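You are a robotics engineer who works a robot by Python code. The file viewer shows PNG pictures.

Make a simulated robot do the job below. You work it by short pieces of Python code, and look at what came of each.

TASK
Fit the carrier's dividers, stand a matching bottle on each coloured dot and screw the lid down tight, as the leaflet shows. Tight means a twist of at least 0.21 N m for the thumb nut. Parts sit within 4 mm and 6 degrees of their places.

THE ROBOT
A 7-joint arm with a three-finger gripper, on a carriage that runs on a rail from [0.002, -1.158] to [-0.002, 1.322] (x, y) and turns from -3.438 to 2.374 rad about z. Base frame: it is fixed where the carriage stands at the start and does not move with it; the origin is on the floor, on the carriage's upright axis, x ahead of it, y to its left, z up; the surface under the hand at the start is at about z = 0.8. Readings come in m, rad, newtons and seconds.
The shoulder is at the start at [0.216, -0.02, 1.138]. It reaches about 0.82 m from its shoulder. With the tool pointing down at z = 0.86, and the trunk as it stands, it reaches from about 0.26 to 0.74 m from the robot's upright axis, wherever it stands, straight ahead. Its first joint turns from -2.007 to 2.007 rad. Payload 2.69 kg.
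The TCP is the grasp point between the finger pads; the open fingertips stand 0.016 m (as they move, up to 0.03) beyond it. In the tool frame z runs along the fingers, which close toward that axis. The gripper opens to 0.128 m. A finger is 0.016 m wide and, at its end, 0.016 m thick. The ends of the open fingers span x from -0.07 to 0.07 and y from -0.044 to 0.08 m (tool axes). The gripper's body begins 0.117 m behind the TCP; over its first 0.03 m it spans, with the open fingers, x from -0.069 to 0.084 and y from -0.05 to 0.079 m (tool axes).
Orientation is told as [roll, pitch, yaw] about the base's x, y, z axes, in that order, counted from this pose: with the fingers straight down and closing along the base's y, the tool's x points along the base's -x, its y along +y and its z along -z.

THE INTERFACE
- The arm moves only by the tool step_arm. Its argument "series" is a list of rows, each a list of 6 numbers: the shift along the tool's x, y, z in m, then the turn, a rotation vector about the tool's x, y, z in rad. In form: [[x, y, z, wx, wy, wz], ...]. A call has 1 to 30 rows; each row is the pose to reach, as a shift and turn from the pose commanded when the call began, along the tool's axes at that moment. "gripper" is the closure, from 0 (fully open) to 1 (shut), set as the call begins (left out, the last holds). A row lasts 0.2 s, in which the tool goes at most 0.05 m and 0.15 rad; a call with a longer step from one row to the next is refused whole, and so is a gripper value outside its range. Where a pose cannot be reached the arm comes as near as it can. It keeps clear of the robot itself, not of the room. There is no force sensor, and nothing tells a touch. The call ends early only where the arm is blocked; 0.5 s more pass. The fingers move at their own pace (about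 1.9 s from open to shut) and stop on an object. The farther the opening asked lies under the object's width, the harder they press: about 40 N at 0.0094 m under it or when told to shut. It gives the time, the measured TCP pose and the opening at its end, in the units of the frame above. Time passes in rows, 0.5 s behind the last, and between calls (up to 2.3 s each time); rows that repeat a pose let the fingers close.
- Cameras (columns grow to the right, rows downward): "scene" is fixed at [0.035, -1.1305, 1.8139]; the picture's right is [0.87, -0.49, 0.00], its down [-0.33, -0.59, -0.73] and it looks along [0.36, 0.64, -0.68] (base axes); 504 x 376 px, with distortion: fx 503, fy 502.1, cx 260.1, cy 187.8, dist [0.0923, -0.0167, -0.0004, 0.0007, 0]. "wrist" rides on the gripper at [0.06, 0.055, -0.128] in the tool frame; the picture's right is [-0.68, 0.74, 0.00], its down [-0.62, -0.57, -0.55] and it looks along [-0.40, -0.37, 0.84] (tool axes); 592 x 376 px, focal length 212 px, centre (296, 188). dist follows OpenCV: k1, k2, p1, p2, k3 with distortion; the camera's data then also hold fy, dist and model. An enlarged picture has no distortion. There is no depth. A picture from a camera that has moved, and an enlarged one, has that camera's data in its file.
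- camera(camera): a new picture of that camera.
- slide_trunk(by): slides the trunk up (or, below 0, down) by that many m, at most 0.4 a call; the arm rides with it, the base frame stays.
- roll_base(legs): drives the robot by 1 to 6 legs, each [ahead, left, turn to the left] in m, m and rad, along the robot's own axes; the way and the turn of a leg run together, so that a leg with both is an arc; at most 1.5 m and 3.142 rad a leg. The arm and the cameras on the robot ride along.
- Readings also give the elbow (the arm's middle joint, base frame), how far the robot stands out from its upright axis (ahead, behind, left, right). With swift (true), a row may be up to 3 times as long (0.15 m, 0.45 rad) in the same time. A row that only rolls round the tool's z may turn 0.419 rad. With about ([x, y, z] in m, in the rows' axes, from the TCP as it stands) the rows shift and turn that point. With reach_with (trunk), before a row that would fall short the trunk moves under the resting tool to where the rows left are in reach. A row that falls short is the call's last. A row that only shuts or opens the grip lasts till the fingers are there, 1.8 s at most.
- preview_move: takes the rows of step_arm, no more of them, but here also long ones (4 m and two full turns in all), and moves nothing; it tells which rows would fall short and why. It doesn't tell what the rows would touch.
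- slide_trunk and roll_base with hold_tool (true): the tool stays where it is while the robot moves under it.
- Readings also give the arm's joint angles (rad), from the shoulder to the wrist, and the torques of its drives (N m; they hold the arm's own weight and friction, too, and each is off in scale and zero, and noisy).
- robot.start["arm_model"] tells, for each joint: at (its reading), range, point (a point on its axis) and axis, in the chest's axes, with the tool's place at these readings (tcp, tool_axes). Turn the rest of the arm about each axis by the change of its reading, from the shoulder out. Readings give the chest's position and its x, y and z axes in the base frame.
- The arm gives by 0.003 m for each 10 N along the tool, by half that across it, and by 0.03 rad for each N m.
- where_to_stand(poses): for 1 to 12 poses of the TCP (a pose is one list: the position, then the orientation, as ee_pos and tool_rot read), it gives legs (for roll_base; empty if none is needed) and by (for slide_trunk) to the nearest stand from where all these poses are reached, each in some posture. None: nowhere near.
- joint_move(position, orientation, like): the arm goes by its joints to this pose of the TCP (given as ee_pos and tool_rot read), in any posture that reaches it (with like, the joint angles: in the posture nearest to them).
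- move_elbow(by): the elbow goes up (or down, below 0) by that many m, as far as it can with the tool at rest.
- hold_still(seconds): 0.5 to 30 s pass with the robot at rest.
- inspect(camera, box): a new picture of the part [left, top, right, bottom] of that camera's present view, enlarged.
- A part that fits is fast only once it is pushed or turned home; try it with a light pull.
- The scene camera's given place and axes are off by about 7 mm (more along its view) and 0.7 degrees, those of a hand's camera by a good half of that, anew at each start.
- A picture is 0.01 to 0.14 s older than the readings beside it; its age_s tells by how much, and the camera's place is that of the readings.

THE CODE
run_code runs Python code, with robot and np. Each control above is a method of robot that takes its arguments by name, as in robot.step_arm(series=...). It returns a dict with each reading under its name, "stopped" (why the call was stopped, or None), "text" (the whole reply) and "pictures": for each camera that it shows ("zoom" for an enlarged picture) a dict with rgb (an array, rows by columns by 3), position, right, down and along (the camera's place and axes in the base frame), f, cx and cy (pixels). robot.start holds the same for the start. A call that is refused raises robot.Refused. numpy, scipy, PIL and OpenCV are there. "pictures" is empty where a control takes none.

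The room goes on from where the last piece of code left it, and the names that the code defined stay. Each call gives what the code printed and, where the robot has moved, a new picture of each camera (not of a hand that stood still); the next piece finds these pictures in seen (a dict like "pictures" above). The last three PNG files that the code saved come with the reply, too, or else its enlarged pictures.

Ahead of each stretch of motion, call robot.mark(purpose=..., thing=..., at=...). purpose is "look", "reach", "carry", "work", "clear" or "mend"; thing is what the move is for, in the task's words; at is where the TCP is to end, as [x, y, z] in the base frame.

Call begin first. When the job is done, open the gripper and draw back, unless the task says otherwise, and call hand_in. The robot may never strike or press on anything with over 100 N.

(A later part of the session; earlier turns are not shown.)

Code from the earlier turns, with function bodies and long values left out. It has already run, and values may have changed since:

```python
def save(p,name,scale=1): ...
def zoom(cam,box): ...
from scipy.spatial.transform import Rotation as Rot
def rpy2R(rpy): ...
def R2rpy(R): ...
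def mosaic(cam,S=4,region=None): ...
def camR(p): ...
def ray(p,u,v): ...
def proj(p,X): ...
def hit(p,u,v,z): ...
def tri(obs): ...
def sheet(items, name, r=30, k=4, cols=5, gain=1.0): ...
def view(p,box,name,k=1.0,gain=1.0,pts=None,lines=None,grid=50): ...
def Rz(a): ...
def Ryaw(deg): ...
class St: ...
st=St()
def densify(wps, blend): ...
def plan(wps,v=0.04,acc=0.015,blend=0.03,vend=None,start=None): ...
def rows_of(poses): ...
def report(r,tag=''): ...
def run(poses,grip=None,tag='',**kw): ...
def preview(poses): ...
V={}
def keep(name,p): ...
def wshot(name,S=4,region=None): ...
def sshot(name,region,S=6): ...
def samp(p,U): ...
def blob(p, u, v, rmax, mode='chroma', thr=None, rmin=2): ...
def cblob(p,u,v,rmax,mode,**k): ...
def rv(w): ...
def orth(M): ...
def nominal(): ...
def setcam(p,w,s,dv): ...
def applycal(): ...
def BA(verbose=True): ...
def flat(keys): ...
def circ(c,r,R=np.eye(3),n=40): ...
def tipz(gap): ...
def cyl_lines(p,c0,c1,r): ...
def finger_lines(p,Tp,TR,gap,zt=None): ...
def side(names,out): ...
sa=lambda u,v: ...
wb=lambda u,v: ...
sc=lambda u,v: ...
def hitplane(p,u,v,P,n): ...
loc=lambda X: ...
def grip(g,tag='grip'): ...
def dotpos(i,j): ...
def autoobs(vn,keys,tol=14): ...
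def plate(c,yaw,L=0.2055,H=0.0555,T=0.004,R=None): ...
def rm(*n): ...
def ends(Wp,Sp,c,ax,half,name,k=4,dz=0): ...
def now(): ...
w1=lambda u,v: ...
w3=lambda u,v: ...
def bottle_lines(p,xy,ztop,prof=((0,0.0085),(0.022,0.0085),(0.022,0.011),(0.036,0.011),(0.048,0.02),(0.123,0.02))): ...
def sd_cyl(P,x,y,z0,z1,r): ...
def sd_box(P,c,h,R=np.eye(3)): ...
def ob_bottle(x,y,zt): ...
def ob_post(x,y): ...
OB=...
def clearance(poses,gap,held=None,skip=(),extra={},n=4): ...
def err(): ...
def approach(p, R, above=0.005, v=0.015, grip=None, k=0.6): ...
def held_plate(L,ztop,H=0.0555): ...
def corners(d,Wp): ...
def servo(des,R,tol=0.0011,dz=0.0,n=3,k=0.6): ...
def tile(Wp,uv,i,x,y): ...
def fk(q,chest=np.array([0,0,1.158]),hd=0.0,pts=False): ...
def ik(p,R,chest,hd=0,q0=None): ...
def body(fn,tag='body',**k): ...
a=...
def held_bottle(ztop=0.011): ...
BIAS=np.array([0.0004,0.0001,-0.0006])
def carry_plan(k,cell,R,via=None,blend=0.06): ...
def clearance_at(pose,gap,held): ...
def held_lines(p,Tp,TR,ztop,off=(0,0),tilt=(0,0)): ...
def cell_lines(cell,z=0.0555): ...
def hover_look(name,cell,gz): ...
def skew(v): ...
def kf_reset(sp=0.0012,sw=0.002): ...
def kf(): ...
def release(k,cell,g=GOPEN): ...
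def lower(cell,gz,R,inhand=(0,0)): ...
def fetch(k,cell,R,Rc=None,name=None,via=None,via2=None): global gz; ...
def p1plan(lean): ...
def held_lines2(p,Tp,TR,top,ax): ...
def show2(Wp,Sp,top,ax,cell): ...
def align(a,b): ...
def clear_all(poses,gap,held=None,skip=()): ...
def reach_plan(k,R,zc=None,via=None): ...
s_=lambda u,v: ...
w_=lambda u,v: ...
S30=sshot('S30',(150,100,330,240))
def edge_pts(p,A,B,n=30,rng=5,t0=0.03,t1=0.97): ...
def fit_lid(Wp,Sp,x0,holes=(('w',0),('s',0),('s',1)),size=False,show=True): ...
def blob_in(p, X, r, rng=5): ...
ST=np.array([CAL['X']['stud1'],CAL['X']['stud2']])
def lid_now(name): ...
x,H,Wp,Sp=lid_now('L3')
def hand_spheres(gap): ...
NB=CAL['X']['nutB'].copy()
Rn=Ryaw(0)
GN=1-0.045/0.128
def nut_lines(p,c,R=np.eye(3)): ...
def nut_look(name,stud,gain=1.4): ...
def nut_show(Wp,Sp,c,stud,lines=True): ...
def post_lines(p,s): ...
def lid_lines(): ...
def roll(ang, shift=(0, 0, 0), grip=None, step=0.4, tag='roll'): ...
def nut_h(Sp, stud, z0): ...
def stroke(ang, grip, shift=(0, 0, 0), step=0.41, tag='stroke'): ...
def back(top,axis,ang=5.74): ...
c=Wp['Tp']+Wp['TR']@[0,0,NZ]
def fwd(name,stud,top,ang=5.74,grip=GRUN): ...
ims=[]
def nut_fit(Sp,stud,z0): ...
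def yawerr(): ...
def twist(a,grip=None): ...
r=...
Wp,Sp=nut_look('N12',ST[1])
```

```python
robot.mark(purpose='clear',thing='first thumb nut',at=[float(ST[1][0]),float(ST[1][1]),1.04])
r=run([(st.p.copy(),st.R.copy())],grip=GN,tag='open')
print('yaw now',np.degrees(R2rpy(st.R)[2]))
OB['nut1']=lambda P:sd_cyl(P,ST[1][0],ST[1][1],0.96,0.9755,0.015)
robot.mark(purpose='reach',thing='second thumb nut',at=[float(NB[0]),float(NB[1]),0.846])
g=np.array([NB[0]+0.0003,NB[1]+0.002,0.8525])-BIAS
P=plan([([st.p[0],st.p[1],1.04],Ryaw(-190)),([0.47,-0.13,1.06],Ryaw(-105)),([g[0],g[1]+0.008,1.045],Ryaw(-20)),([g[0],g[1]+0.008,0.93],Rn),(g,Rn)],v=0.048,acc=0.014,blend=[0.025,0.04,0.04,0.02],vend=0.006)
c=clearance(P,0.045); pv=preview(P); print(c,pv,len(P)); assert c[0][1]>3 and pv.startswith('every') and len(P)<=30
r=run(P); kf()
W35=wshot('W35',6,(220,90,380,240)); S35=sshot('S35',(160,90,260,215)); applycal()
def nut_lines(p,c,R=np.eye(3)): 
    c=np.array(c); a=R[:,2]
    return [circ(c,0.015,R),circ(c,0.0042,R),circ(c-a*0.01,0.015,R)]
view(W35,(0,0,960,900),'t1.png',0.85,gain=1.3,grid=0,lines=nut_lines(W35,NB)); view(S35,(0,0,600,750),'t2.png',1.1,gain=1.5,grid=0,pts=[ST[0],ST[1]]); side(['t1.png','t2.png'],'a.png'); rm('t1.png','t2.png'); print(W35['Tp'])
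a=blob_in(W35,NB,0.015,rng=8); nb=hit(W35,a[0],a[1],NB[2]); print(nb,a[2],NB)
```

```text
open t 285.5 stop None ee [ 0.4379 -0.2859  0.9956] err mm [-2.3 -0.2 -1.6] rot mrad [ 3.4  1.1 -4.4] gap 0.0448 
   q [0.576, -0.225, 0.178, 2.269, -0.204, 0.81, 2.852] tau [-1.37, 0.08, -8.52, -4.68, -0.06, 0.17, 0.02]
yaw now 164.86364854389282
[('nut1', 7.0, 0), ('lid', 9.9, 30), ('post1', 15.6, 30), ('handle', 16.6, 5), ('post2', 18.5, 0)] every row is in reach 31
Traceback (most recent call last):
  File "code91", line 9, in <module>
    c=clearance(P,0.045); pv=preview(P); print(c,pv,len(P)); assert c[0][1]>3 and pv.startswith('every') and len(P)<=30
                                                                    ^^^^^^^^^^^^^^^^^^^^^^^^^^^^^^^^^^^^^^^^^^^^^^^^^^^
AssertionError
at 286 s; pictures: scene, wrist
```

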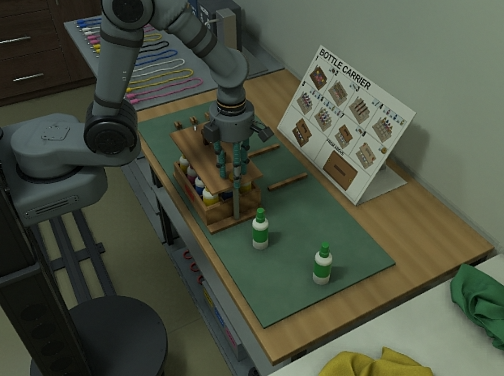

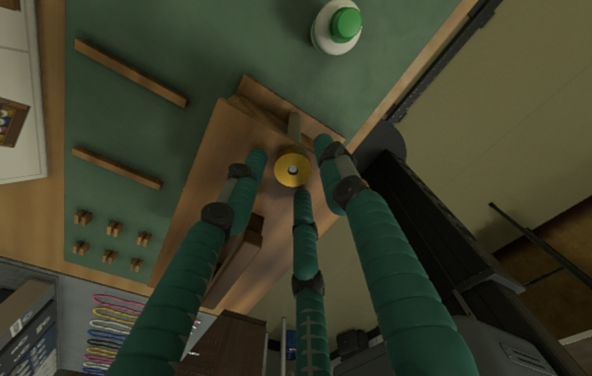

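```python
P=plan([([st.p[0],st.p[1],1.04],Ryaw(-178)),([0.47,-0.13,1.06],Ryaw(-105)),([g[0],g[1]+0.008,1.045],Ryaw(-35)),([g[0],g[1]+0.008,0.94],Rn),(g,Rn)],v=0.048,acc=0.016,blend=[0.025,0.04,0.04,0.02],vend=0.007)
c=clearance(P,0.045); pv=preview(P); print(c,pv,len(P)); assert c[0][1]>3 and pv.startswith('every') and len(P)<=30
r=run(P); kf()
W35=wshot('W35',6,(220,90,380,240)); S35=sshot('S35',(160,90,260,215)); applycal()
def nut_lines(p,c,R=np.eye(3)): 
    c=np.array(c); a=R[:,2]
    return [circ(c,0.015,R),circ(c,0.0042,R),circ(c-a*0.01,0.015,R)]
view(W35,(0,0,960,900),'t1.png',0.85,gain=1.3,grid=0,lines=nut_lines(W35,NB)); view(S35,(0,0,600,750),'t2.png',1.1,gain=1.5,grid=0,pts=[ST[0],ST[1]]); side(['t1.png','t2.png'],'a.png'); rm('t1.png','t2.png'); print(W35['Tp'])
a=blob_in(W35,NB,0.015,rng=8); nb=hit(W35,a[0],a[1],NB[2]); print(nb,a[2],NB)
```

```text
[('nut1', 6.7, 0), ('lid', 8.2, 0), ('post1', 15.6, 29), ('handle', 16.9, 6), ('post2', 18.2, 0)] every row is in reach 30
 t 292.0 stop None ee [0.4628 0.0271 0.8521] err mm [-1.   0.4 -1. ] rot mrad [-0.  1.  2.] gap 0.0448 
   q [0.386, -1.035, 0.74, 2.084, -0.093, 0.367, 0.564] tau [-0.44, -0.21, -13.23, -2.44, 0.13, -0.03, 0.04]
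   kf [-0.1 -0.   0.   0.1  0.   0.4]
[0.4636 0.0268 0.8524]
[0.4645 0.026  0.8248] 0.014963240505550424 [0.4639 0.0248 0.8248]
at 292 s; pictures: scene, wrist, a.png
```

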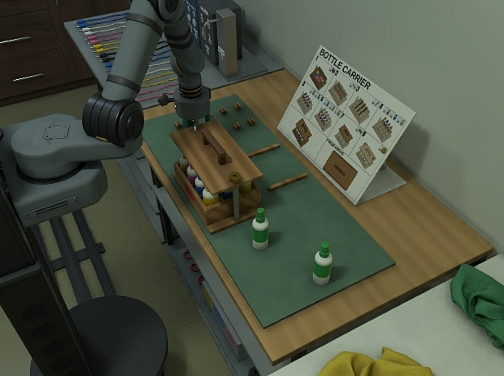

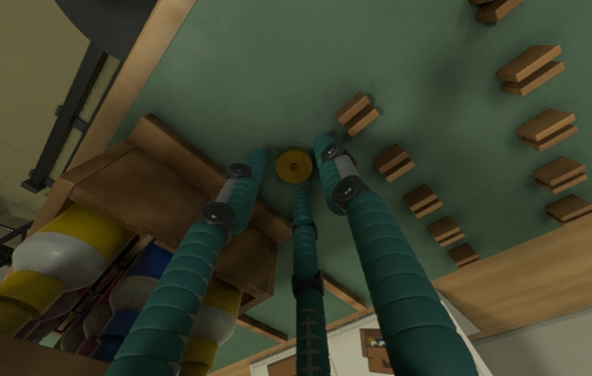

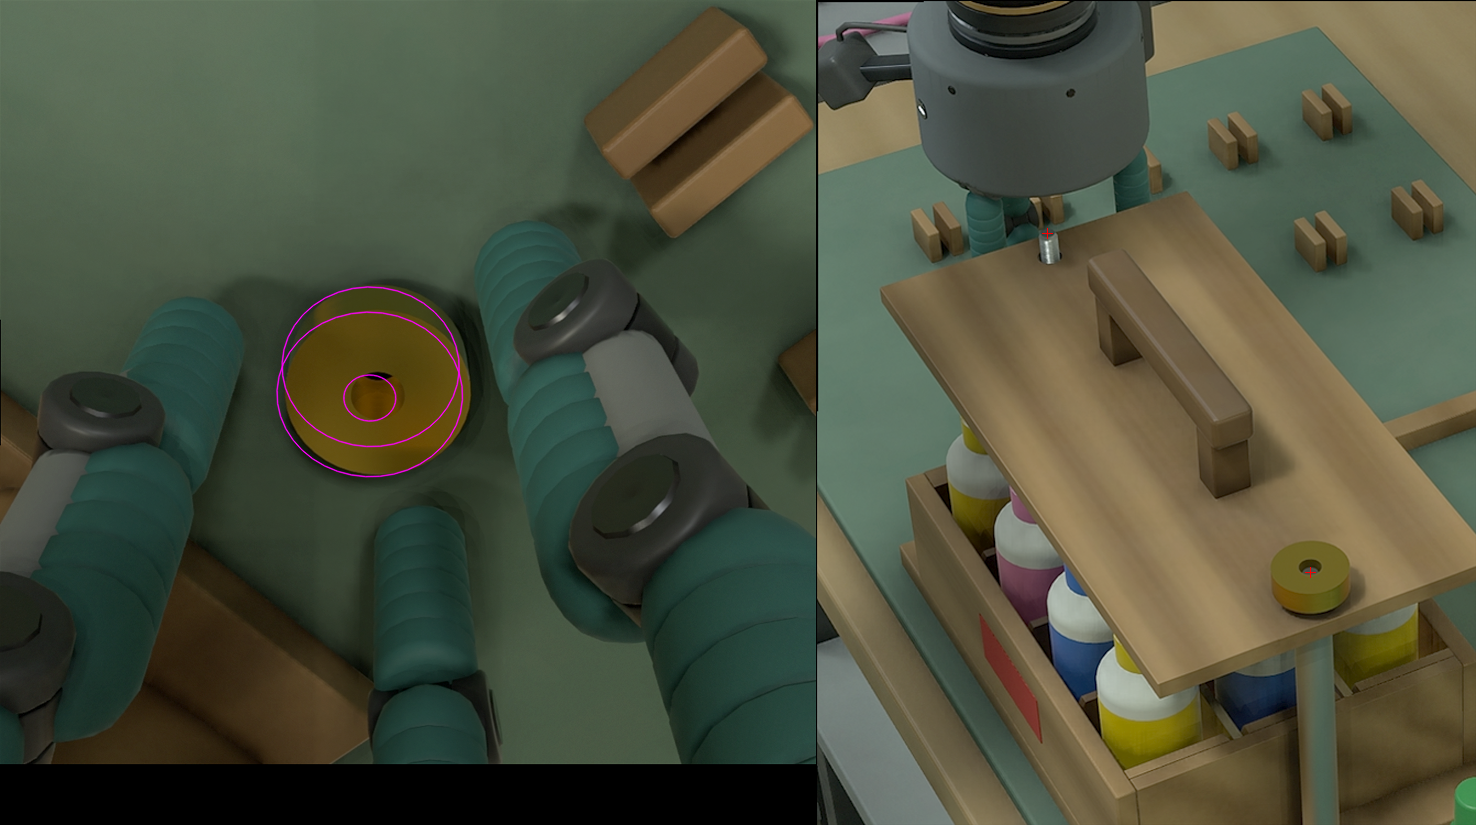

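```python
q,_=now(); des=np.array([0.4641,0.0262,0.8460]); e=q-st.p
r=run(plan([(des-0.5*e-0.5*BIAS,Rn)],v=0.004,acc=0.003)); q,_=now(); print((q-des)*1000)
assert abs(q[2]-des[2])<0.002
r=grip(1-0.023/0.128); qn,Rqn=now(); NZ=qn[2]-NB[2]; print(qn,NZ); assert 0.027<r['finger_gap']<0.031
robot.mark(purpose='carry',thing='second thumb nut',at=[float(ST[0][0]),float(ST[0][1]),1.002])
q7,e_=ik(ST[0]+[0,0,0.035],Ryaw(175),np.array([0,-0.117,1.157]),q0=[0.6,-1.0,0.25,2.1,-0.25,0.95,-2.6]); print(q7)
Y1=178; Rs1=Ryaw(Y1)
h=ST[0]+[0,0,0.005+NZ+0.014]-BIAS
P=plan([([st.p[0],st.p[1]+0.012,0.88],Rn),([st.p[0],st.p[1]+0.014,1.03],Ryaw(85)),([h[0],h[1],1.035],Ryaw(170)),(h,Rs1)],v=0.047,acc=0.012,blend=[0.015,0.03,0.012],vend=0.006)
HN=np.array([[0.011*np.cos(a),0.011*np.sin(a),NZ+0.009,0.005] for a in np.linspace(0,2*np.pi,10,endpoint=False)])
c=clearance(P,0.029,HN); pv=preview(P); print(c,pv,len(P))
print([ (i,clearance_at(P[i],0.029,HN)[0][:2]) for i in range(0,len(P),2)])
```

```text
t 293.0 stop None ee [0.4644 0.0272 0.8461] err mm [ 0.5  1.1 -0.5] rot mrad [-0.  1.  2.] gap 0.0448 
   q [0.386, -1.033, 0.761, 2.077, -0.087, 0.349, 0.567] tau [-1.24, 0.22, -13.4, -2.78, -0.01, 0.11, 0.03]
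[0.8651 1.2634 0.0985]
grip t 293.8 stop None ee [0.4641 0.0269 0.8476] err mm [0.2 0.8 1. ] rot mrad [-0.  1.  2.] gap 0.0288 
   q [0.386, -1.033, 0.761, 2.079, -0.087, 0.349, 0.567] tau [-1.35, 0.17, -13.36, -3.26, 0.04, -0.02, -0.02]
[0.4647 0.027  0.8468] 0.022043573390960858
[ 0.53   -1.0978  0.2351  2.1227 -0.2409  0.9137 -2.7277]
[('lid', 6.5, 0), ('post1', 7.3, 27), ('handle', 29.5, 27), ('in10', 39.2, 27), ('carrier', 54.8, 0)] every row is in reach 28
[(0, ('lid', 15.3)), (2, ('lid', 37.5)), (4, ('lid', 30.0)), (6, ('lid', 26.3)), (8, ('lid', 33.5)), (10, ('lid', 40.3)), (12, ('lid', 55.7)), (14, ('lid', 50.0)), (16, ('post1', 40.5)), (18, ('post1', 30.4)), (20, ('post1', 25.1)), (22, ('post1', 25.6)), (24, ('post1', 21.8)), (26, ('post1', 9.5))]
at 294 s; pictures: scene, wrist
```

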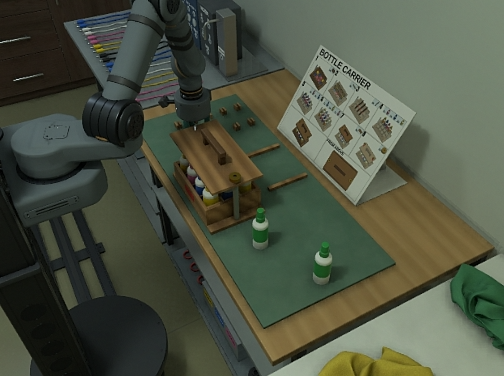

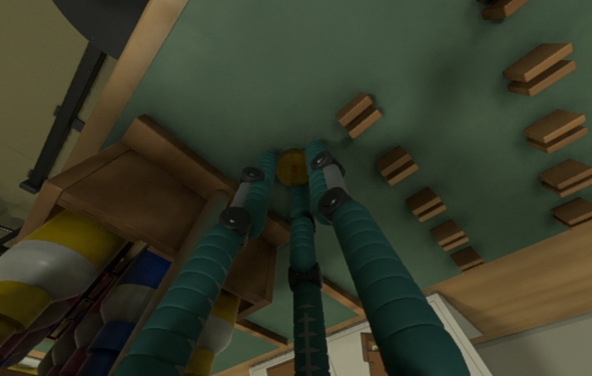

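```python
NZ=0.0215
r=run(P); kf()
Wp,Sp=nut_look('M1',ST[0]); Wf=wshot('M1f',4,(100,0,480,280)); applycal()
c=Wp['Tp']+Wp['TR']@[0,0,NZ]; print((c-ST[0])*1000)
L=[circ(c,0.015,Wp['TR']),circ(c,0.0042,Wp['TR']),circ(c-[0,0,0.01],0.015,Wp['TR']),circ(ST[0],0.0032),circ([ST[0][0],ST[0][1],0.9606],0.004)]
view(Wp,(0,0,660,660),'t1.png',1.1,gain=1.4,grid=0,lines=L); view(Sp,(0,0,264,252),'t2.png',2.9,gain=1.4,grid=0,lines=L); side(['t1.png','t2.png'],'a.png')
view(S35,(180,185,240,255),'t1.png',9,gain=1.3,grid=10,lines=[circ(ST[0],0.0032),circ([ST[0][0],ST[0][1],0.9606],0.004)]); view(S30,(240,125,300,195),'t2.png',9,gain=1.3,grid=10,lines=[circ(ST[0],0.0032)]); side(['t1.png','t2.png'],'b.png'); rm('t1.png','t2.png')
Sf=sshot('M1sf',(160,110,280,215)); applycal()
xl,Hl=fit_lid(Wf,Sf,x[:6],holes=(),size=True)
view(Wf,(0,0,1520,1120),'c.png',0.8,gain=1.3,grid=0,lines=lid_lines())
```

```text
t 299.7 stop None ee [ 0.44   -0.042   1.0124] err mm [ 0.1 -1.7 -2.1] rot mrad [-0.1 -2.   0.3] gap 0.0288 
   q [0.574, -1.134, 0.227, 2.098, -0.255, 0.951, -2.787] tau [-0.25, -0.25, -10.46, -4.68, 0.07, 0.02, -0.01]
   kf [-0.1 -0.2 -0.2 -0.  -0.3  0.1]
[-0.7368 -1.6178 18.3059]
lid [ 0.4401 -0.164   0.9615] rot mrad [-4.8 -1.8  3.7] size [-0.13  0.5 ] n 154 med 0.4 holeres []
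at 300 s; pictures: scene, wrist, a.png, b.png, c.png
```

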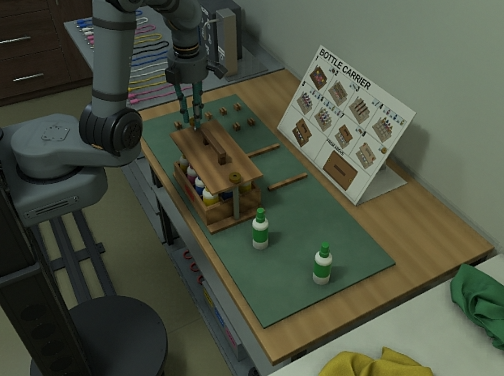

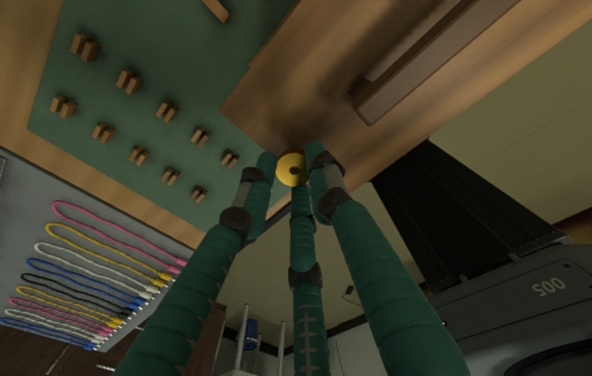

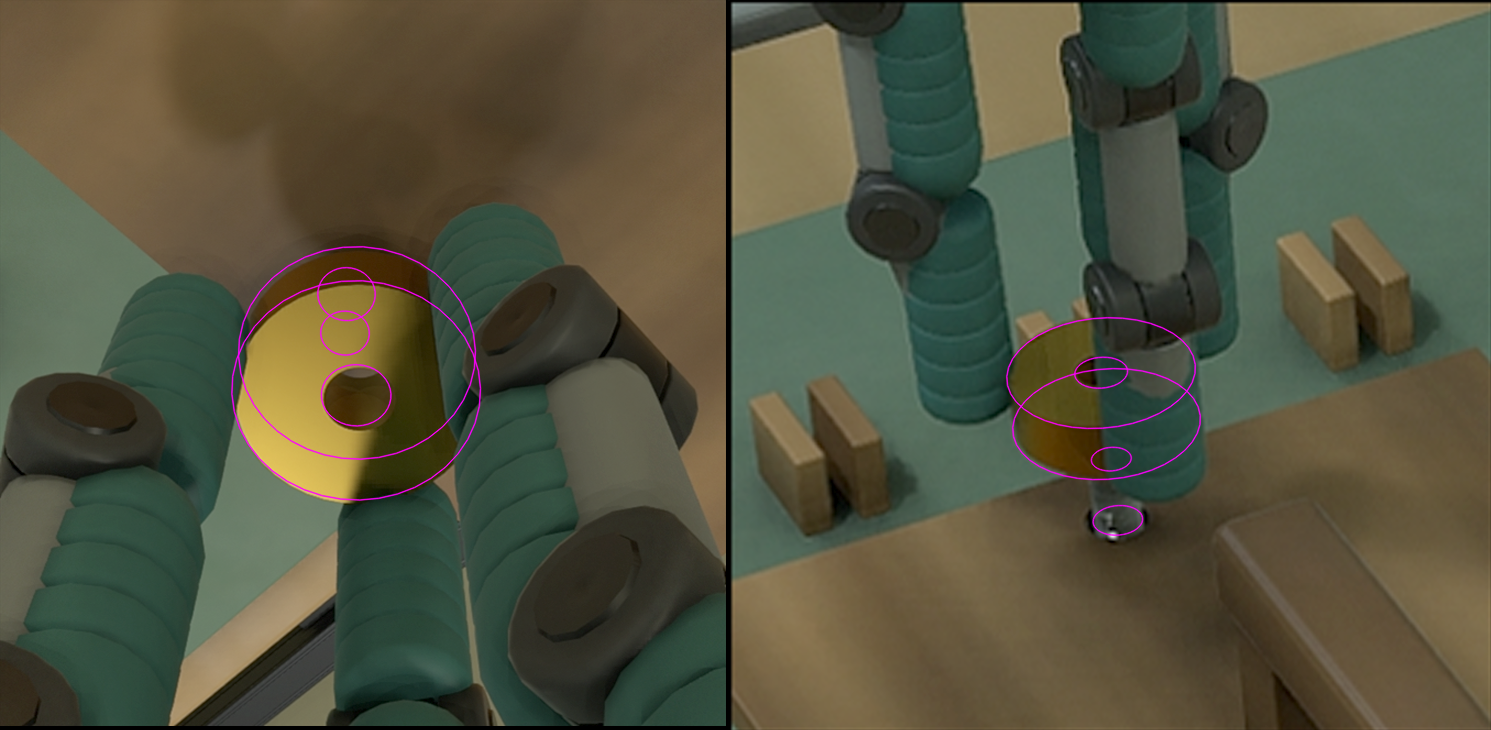

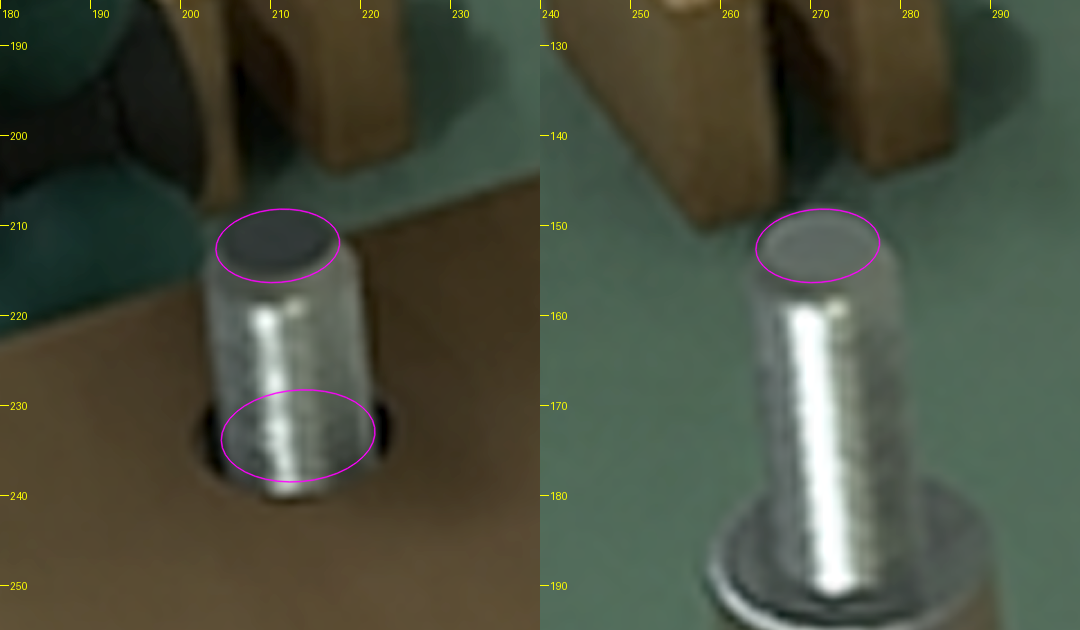

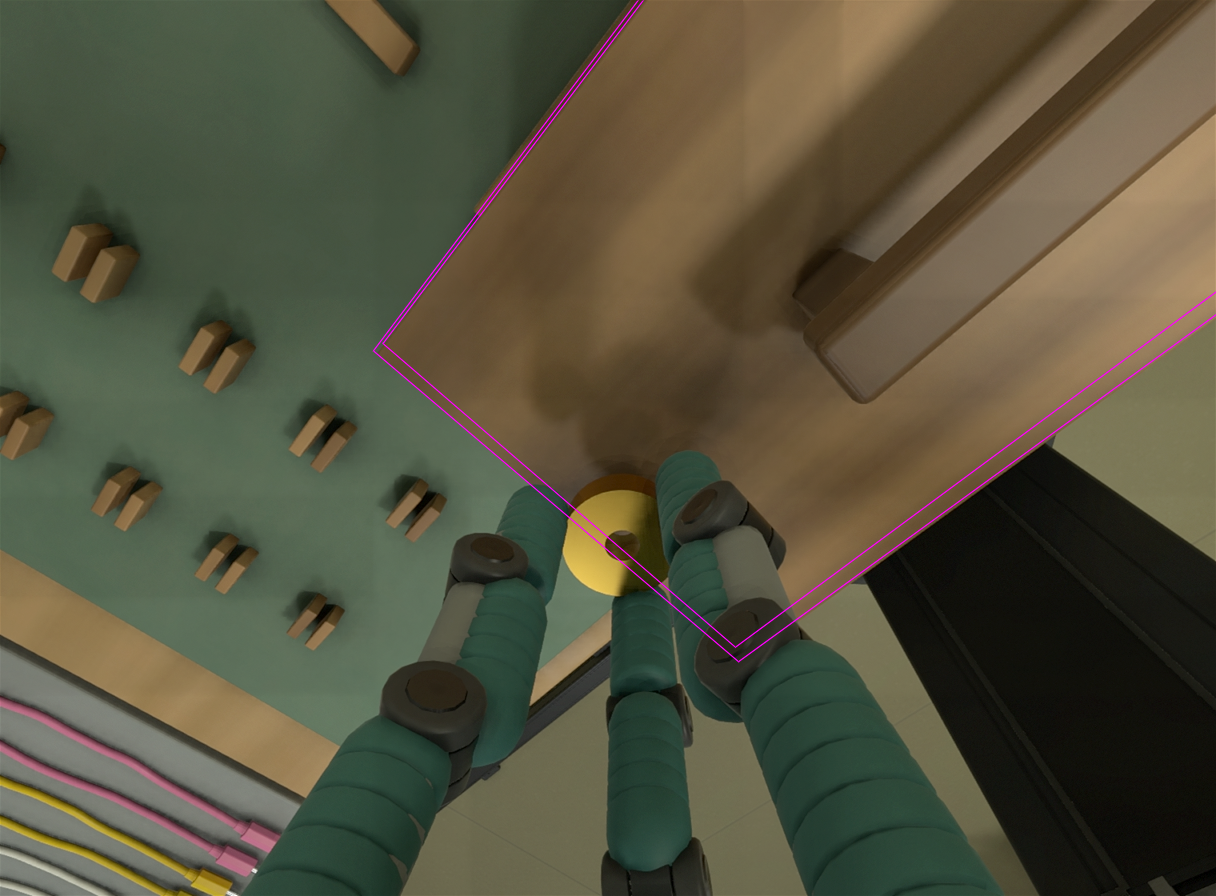

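```python
des=np.array([0.4402,-0.0402])
q,_=now(); e=q-st.p
r=run(plan([(np.r_[des-0.5*e[:2],st.p[2]-0.002],Rs1)],v=0.003,acc=0.002)); q,_=now(); d=q[:2]-des; print('off',d*1000,'nut bottom above tip',(q[2]-NZ-0.014-ST[0][2])*1000)
if np.abs(d).max()<0.0016:
    t=np.r_[st.p[:2]-0.5*d,0.9606+0.0203+NZ-0.0015]-BIAS*[0,0,1]
    r=run(plan([(np.r_[t[:2],st.p[2]-0.001],Rs1),(t,Rs1)],v=0.0025,acc=0.002,blend=0.0005)); q,_=now(); print('off',(q[:2]-des)*1000,'nut top above lid',(q[2]-NZ-0.9606)*1000)
Wp,Sp=nut_look('M2',ST[0]); nut_show(Wp,Sp,c,ST[0],lines=False); print(nut_fit(Sp,ST[0],q[2]-NZ))
```

```text
t 300.6 stop None ee [ 0.4416 -0.0396  1.0126] err mm [ 1.3 -0.   0.3] rot mrad [-0.1 -2.   0.3] gap 0.0288 
   q [0.571, -1.133, 0.23, 2.093, -0.255, 0.951, -2.784] tau [-0.94, 0.29, -10.08, -4.7, 0.1, -0.06, -0.03]
off [1.0408 0.2447] nut bottom above tip 4.663806152210848
 t 301.9 stop None ee [ 0.4392 -0.0395  1.0026] err mm [-0.6  0.2  1.1] rot mrad [-0.1 -4.  -1.7] gap 0.0288 
   q [0.574, -1.141, 0.251, 2.114, -0.241, 0.901, -2.763] tau [-1.9, -0.32, -9.34, -3.8, 0.4, 0.48, -0.01]
off [-0.7673  0.7826] nut top above lid 20.724137022209543
(-0.01, 20.37, 15.02)
at 302 s; pictures: scene, wrist, a.png
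```

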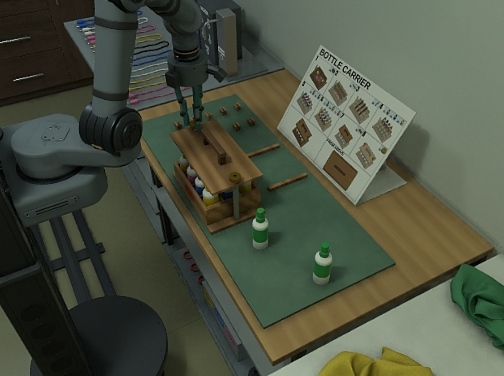

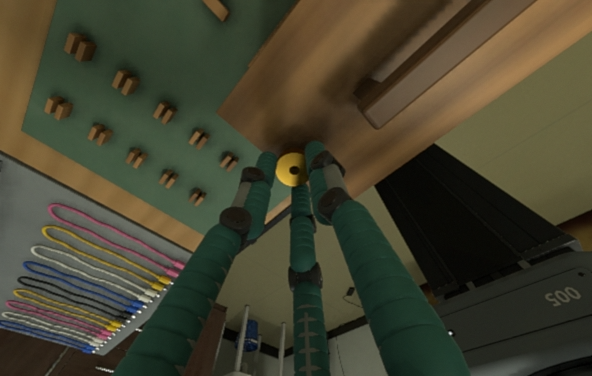

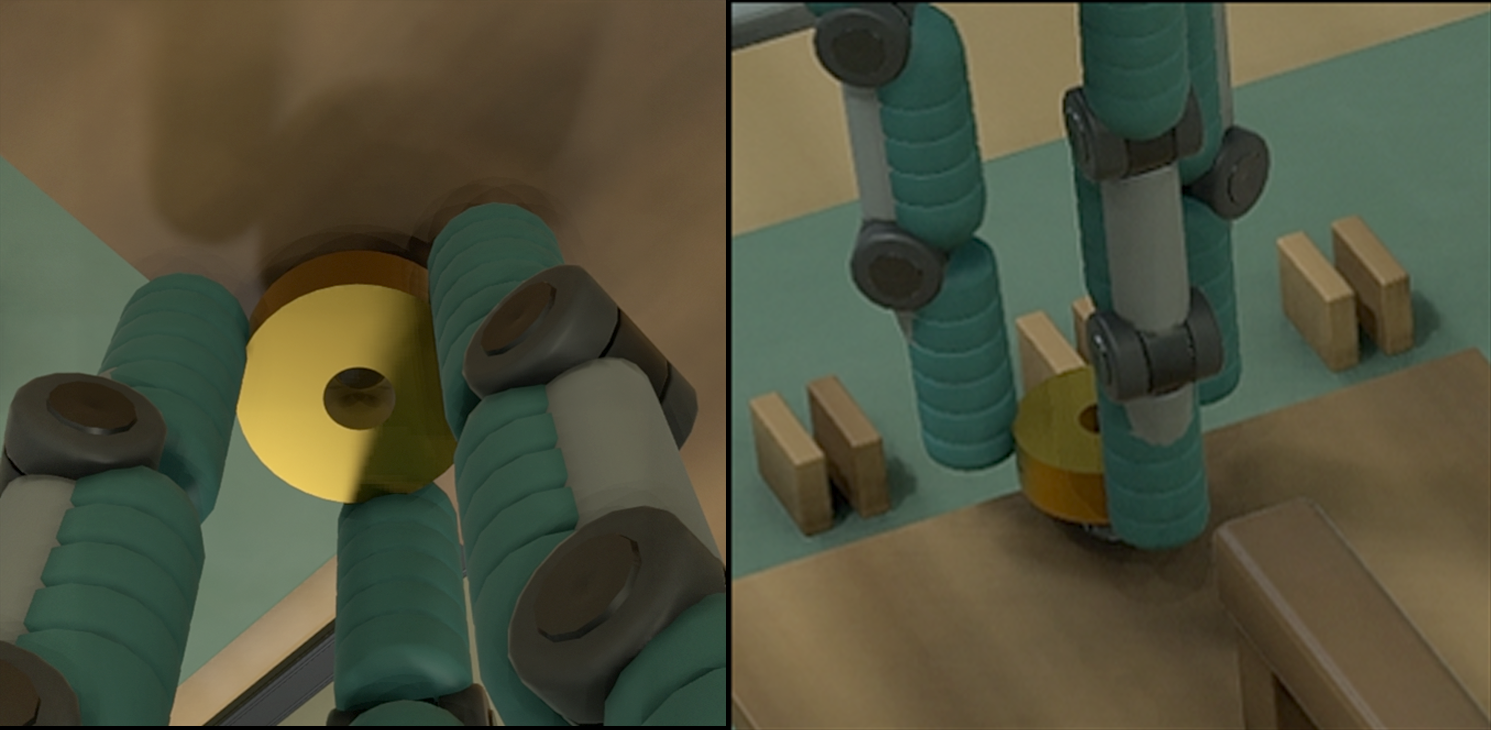

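```python
robot.mark(purpose='work',thing='second thumb nut',at=[float(ST[0][0]),float(ST[0][1]),0.997])
r=roll(5.7,shift=(0,0.0003,-0.0013),step=0.41); q,_=now(); print('off',(q[:2]-ST[0][:2])*1000,'nut top above lid',(q[2]-NZ-0.9606)*1000)
Wp,Sp=nut_look('M3',ST[0]); nut_show(Wp,Sp,c,ST[0],lines=False); print(nut_fit(Sp,ST[0],0.9606+0.0193),nut_h(Sp,ST[0],0.9606+0.0193))
```

```text
roll t 305.5 stop None ee [ 0.4403 -0.0398  1.0006] err mm [ 0.5 -0.4  0.4] rot mrad [ 0.9  0.5 -5.7] gap 0.0288 
   q [0.164, -0.572, 0.122, 2.323, -0.211, 0.808, 2.805] tau [-1.46, 0.69, -7.29, -4.71, 0.14, -0.33, 0.02]
off [0.2783 0.8571] nut top above lid 18.735369890000353
(0.02, 19.26, 14.97) (-0.18, 19.31, np.float64(4.28))
at 306 s; pictures: scene, wrist, a.png
```

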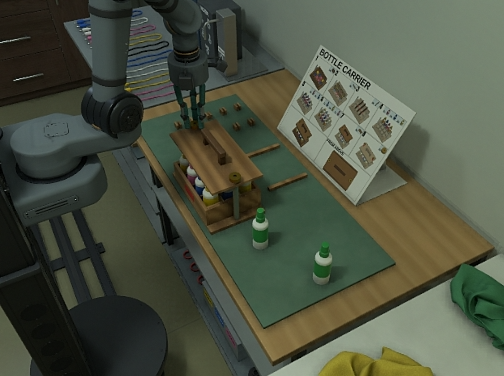

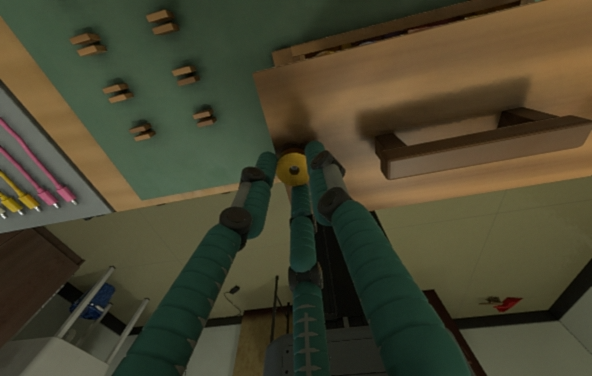

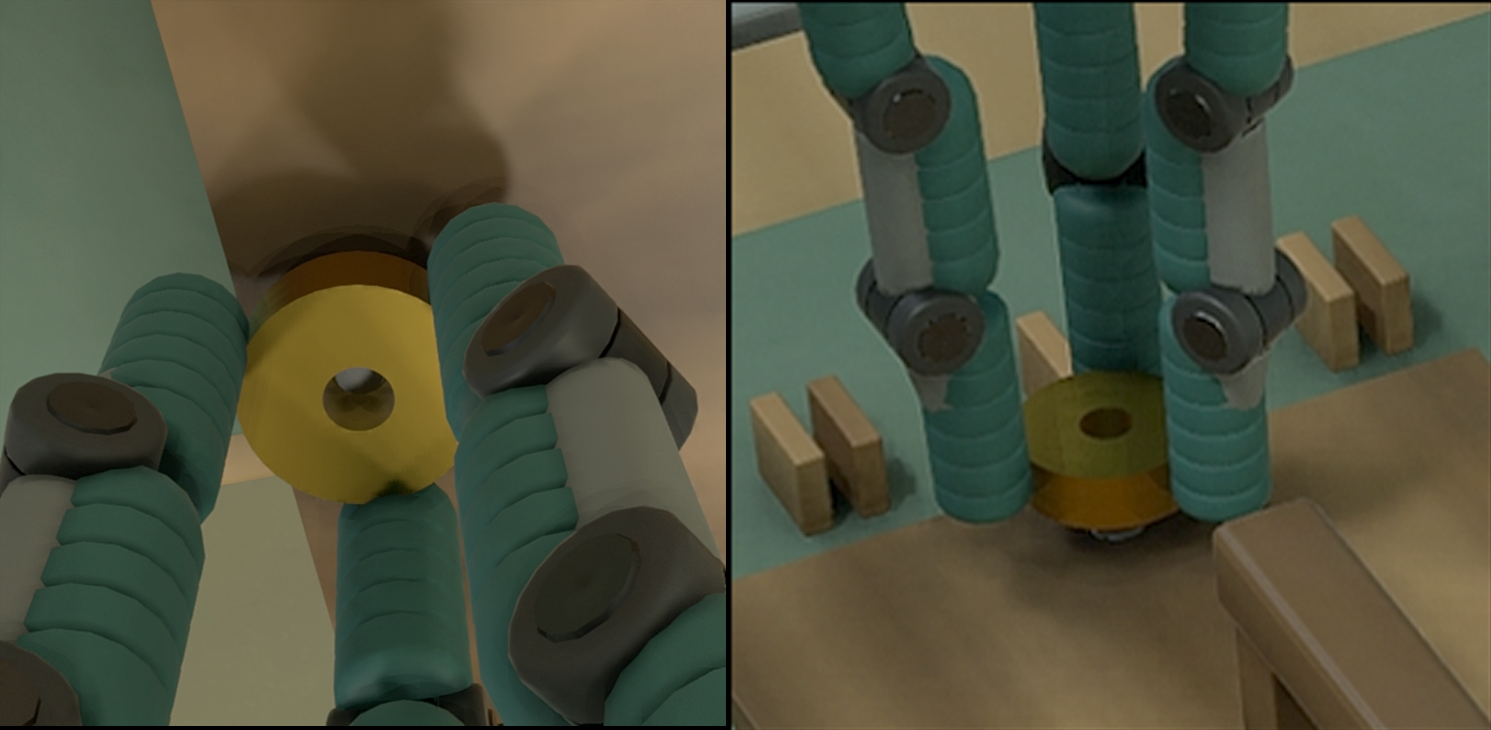

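```python
AX2=np.array([0.4402,-0.0397]); NZ=0.0210; top=0.0193
for i in range(3):
    back(top,AX2,ang=5.74)
    t2,Wp,Sp,r=fwd(f'M{4+i}',ST[0],top); print('   outline',nut_fit(Sp,ST[0],0.9606+t2))
    assert 0.0007<top-t2<0.0016 and r['joint torques'][6]<0.2 and not r['stopped'],(top,t2)
    top=t2
nut_show(Wp,Sp,c,ST[0],lines=False)
```

```text
back t 309.7 stop None ee [ 0.4398 -0.0401  1.0017] err mm [ 0.  -0.3  0.2] rot mrad [ 4.  -1.   0.5] gap 0.0388 
   q [0.576, -1.14, 0.258, 2.121, -0.229, 0.887, -2.812] tau [-0.74, -0.1, -10.17, -4.68, 0.04, 0.03, 0.03]
   free off mm [-0.4 -0.2  0.2]
fwd t 314.5 stop None ee [ 0.4398 -0.0399  0.9995] err mm [ 0.  -0.1 -1.1] rot mrad [ 0.5 -0.9  2.3] gap 0.0291 
   q [0.178, -0.593, 0.126, 2.323, -0.208, 0.805, 2.806] tau [0.18, 0.32, -9.85, -5.06, -0.28, 0.26, -0.06]
   nut (-0.2, 18.14, np.float64(4.32)) tcp-based top 18.0 tau7 -0.06
   outline (-0.57, 18.09, 14.71)
back t 319.3 stop None ee [ 0.4404 -0.0376  0.9999] err mm [ 0.6  2.2 -0.4] rot mrad [ 0.  -4.  -3.5] gap 0.0393 
   q [0.574, -1.145, 0.262, 2.119, -0.234, 0.883, -2.794] tau [-0.8, -0.06, -10.03, -4.71, 0.07, 0.0, 0.01]
   free off mm [ 0.5  2.  -0.3]
fwd t 323.6 stop None ee [ 0.4395 -0.0393  0.9978] err mm [-0.3  0.5 -1.6] rot mrad [ 1.6 -2.6 -5.7] gap 0.0288 
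   q [0.19, -0.616, 0.131, 2.325, -0.208, 0.794, 2.827] tau [-1.73, 0.09, -9.0, -4.54, 0.3, 0.42, 0.03]
   nut (-0.24, 17.04, np.float64(4.26)) tcp-based top 16.3 tau7 0.03
   outline (-0.52, 16.89, 14.67)
back t 327.6 stop None ee [ 0.4396 -0.0392  0.998 ] err mm [-0.2  0.6 -1.2] rot mrad [-0.   2.   7.5] gap 0.0399 
   q [0.579, -1.145, 0.269, 2.117, -0.232, 0.883, -2.812] tau [-0.36, -0.23, -10.04, -4.6, 0.07, 0.1, 0.0]
   free off mm [-0.2  0.8 -0.7]
fwd t 331.8 stop None ee [ 0.4402 -0.0394  0.9975] err mm [ 0.4  0.4 -0.8] rot mrad [ 2.3 -5.6 -3.7] gap 0.0292 
   q [0.185, -0.607, 0.129, 2.33, -0.206, 0.787, 2.826] tau [-1.58, 0.09, -8.44, -4.33, 0.3, 0.55, 0.05]
   nut (-0.31, 15.85, np.float64(4.22)) tcp-based top 16.1 tau7 0.05
   outline (-0.24, 15.84, 14.89)
at 332 s; pictures: scene, wrist, a.png
```

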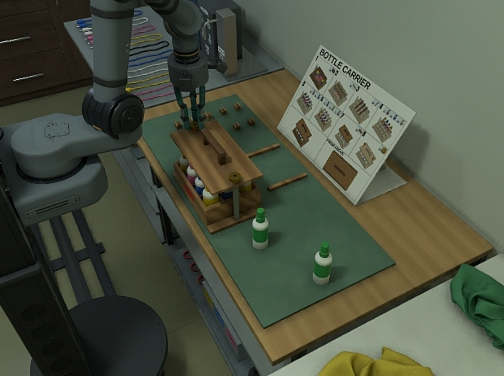

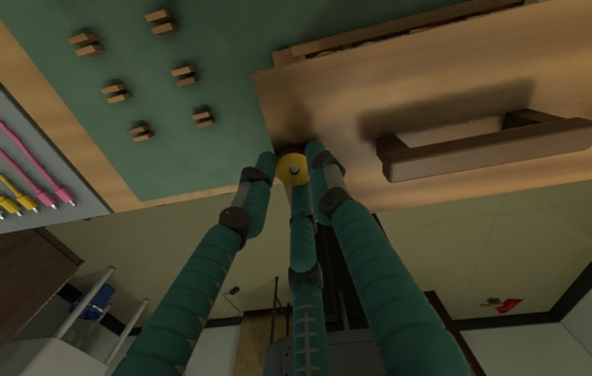

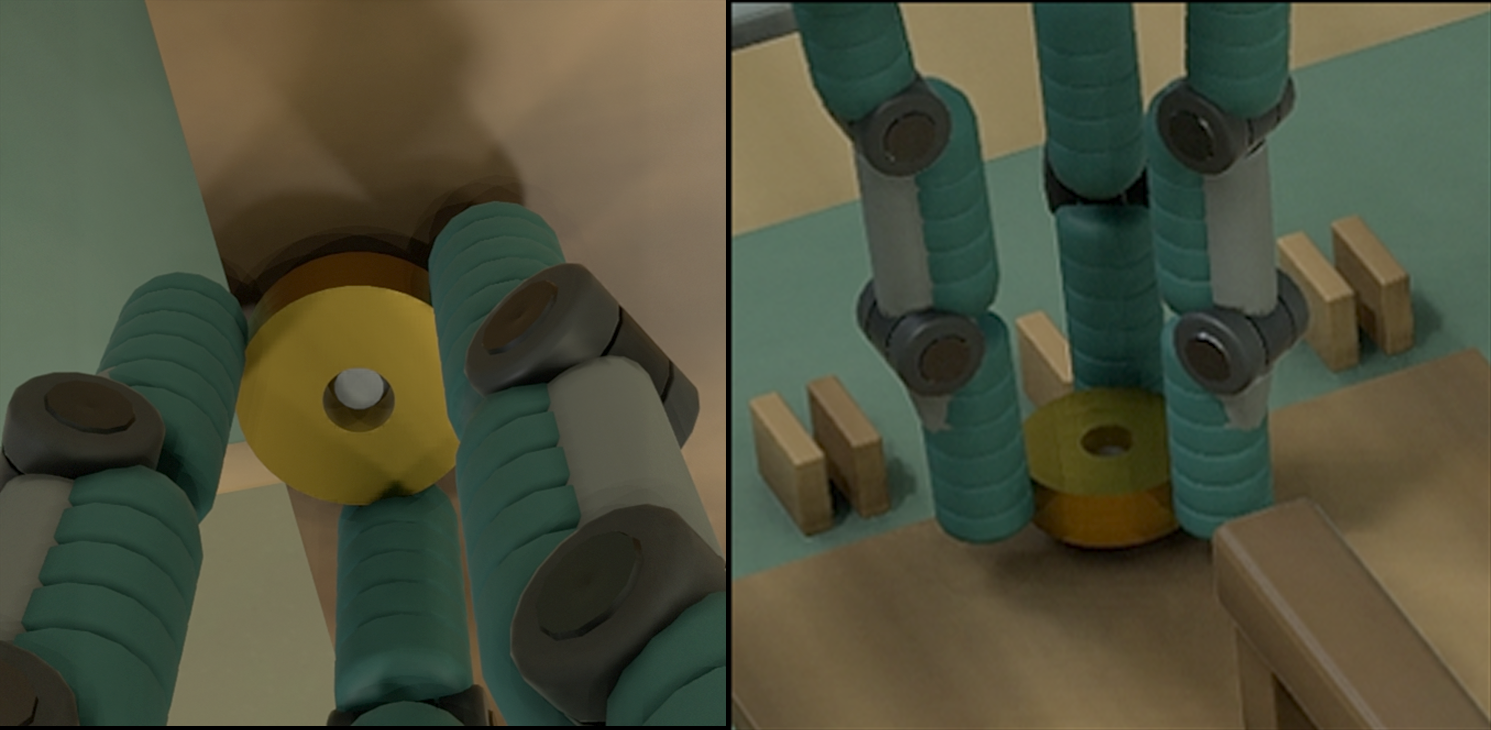

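```python
back(top,AX2,ang=3.7)
r=stroke(2.25,1-0.024/0.128,shift=(0,0,-0.0003),tag='fwd'); lag0=-yawerr(); print('lag',lag0)
n=0
while r['joint torques'][6]<0.13 and n<5 and r['joint angles'][6]<2.5:
    r=twist(0.2); n+=1
Wp,Sp=nut_look('M8',ST[0]); nut_show(Wp,Sp,c,ST[0],lines=False); print(nut_fit(Sp,ST[0],0.9606+0.0153),nut_h(Sp,ST[0],0.9606+0.0153))
```

```text
back t 334.8 stop None ee [ 0.44   -0.039   0.9976] err mm [ 0.2  0.8 -0.5] rot mrad [ 3.6 -1.8  5.3] gap 0.0389 
   q [0.492, -1.035, 0.232, 2.178, -0.22, 0.848, -0.784] tau [-0.3, 0.21, -10.02, -4.32, 0.04, 0.07, -0.02]
   free off mm [0.2 0.6 0.7]
fwd t 337.3 stop None ee [ 0.4403 -0.0392  0.9971] err mm [ 0.5  0.6 -0.7] rot mrad [-3.2 -2.6 -2.7] gap 0.0288 
   q [0.358, -0.864, 0.19, 2.248, -0.222, 0.819, 1.454] tau [-1.88, -0.16, -8.76, -3.89, 0.51, 0.5, 0.11]
lag -3.159555063772605
twist 0.2 t 337.9 tau [-1.77, 0.04, -8.77, -3.53, 0.58, 0.43, 0.2] q7 1.649 lag mrad -0.1 gap 0.0288 None
(-0.19, 15.39, 15.0) (-0.17, 14.19, np.float64(4.28))
at 338 s; pictures: scene, wrist, a.png
```

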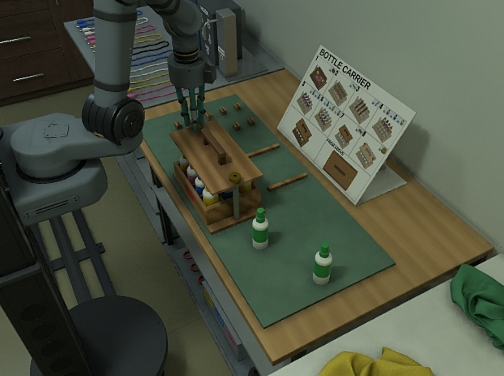

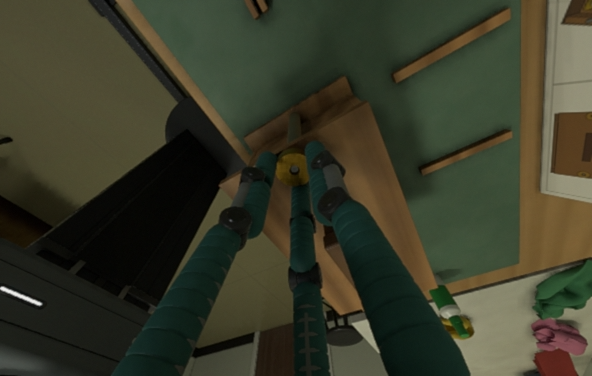

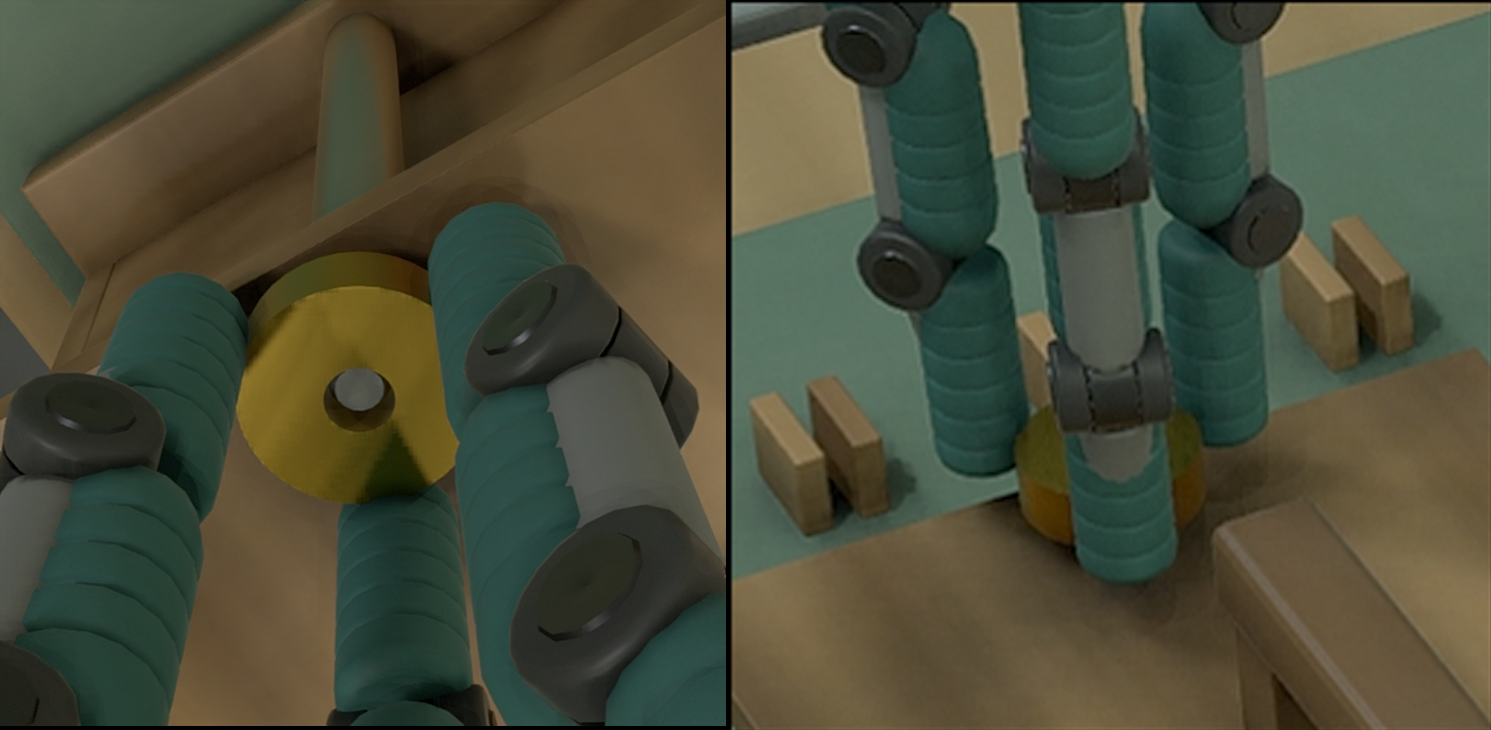

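```python
r=twist(0.09,grip=1-0.018/0.128); n=0
while not (r['joint torques'][6]>=0.33 and -yawerr()>5) and r['joint torques'][6]<0.48 and n<6:
    r=twist(0.08); n+=1
Wp,Sp=nut_look('M9',ST[0]); nut_show(Wp,Sp,c,ST[0],lines=False); print(nut_fit(Sp,ST[0],0.9606+0.0153))
```

```text
twist 0.09 t 338.9 tau [-1.73, -0.09, -9.8, -4.86, 0.81, 0.05, 0.33] q7 1.723 lag mrad 4.6 gap 0.0288 None
twist 0.08 t 339.4 tau [-1.48, 0.08, -8.94, -3.74, 0.71, 0.61, 0.41] q7 1.792 lag mrad 12.0 gap 0.0288 None
(-0.31, 15.35, 14.97)
at 339 s; pictures: scene, wrist, a.png
```

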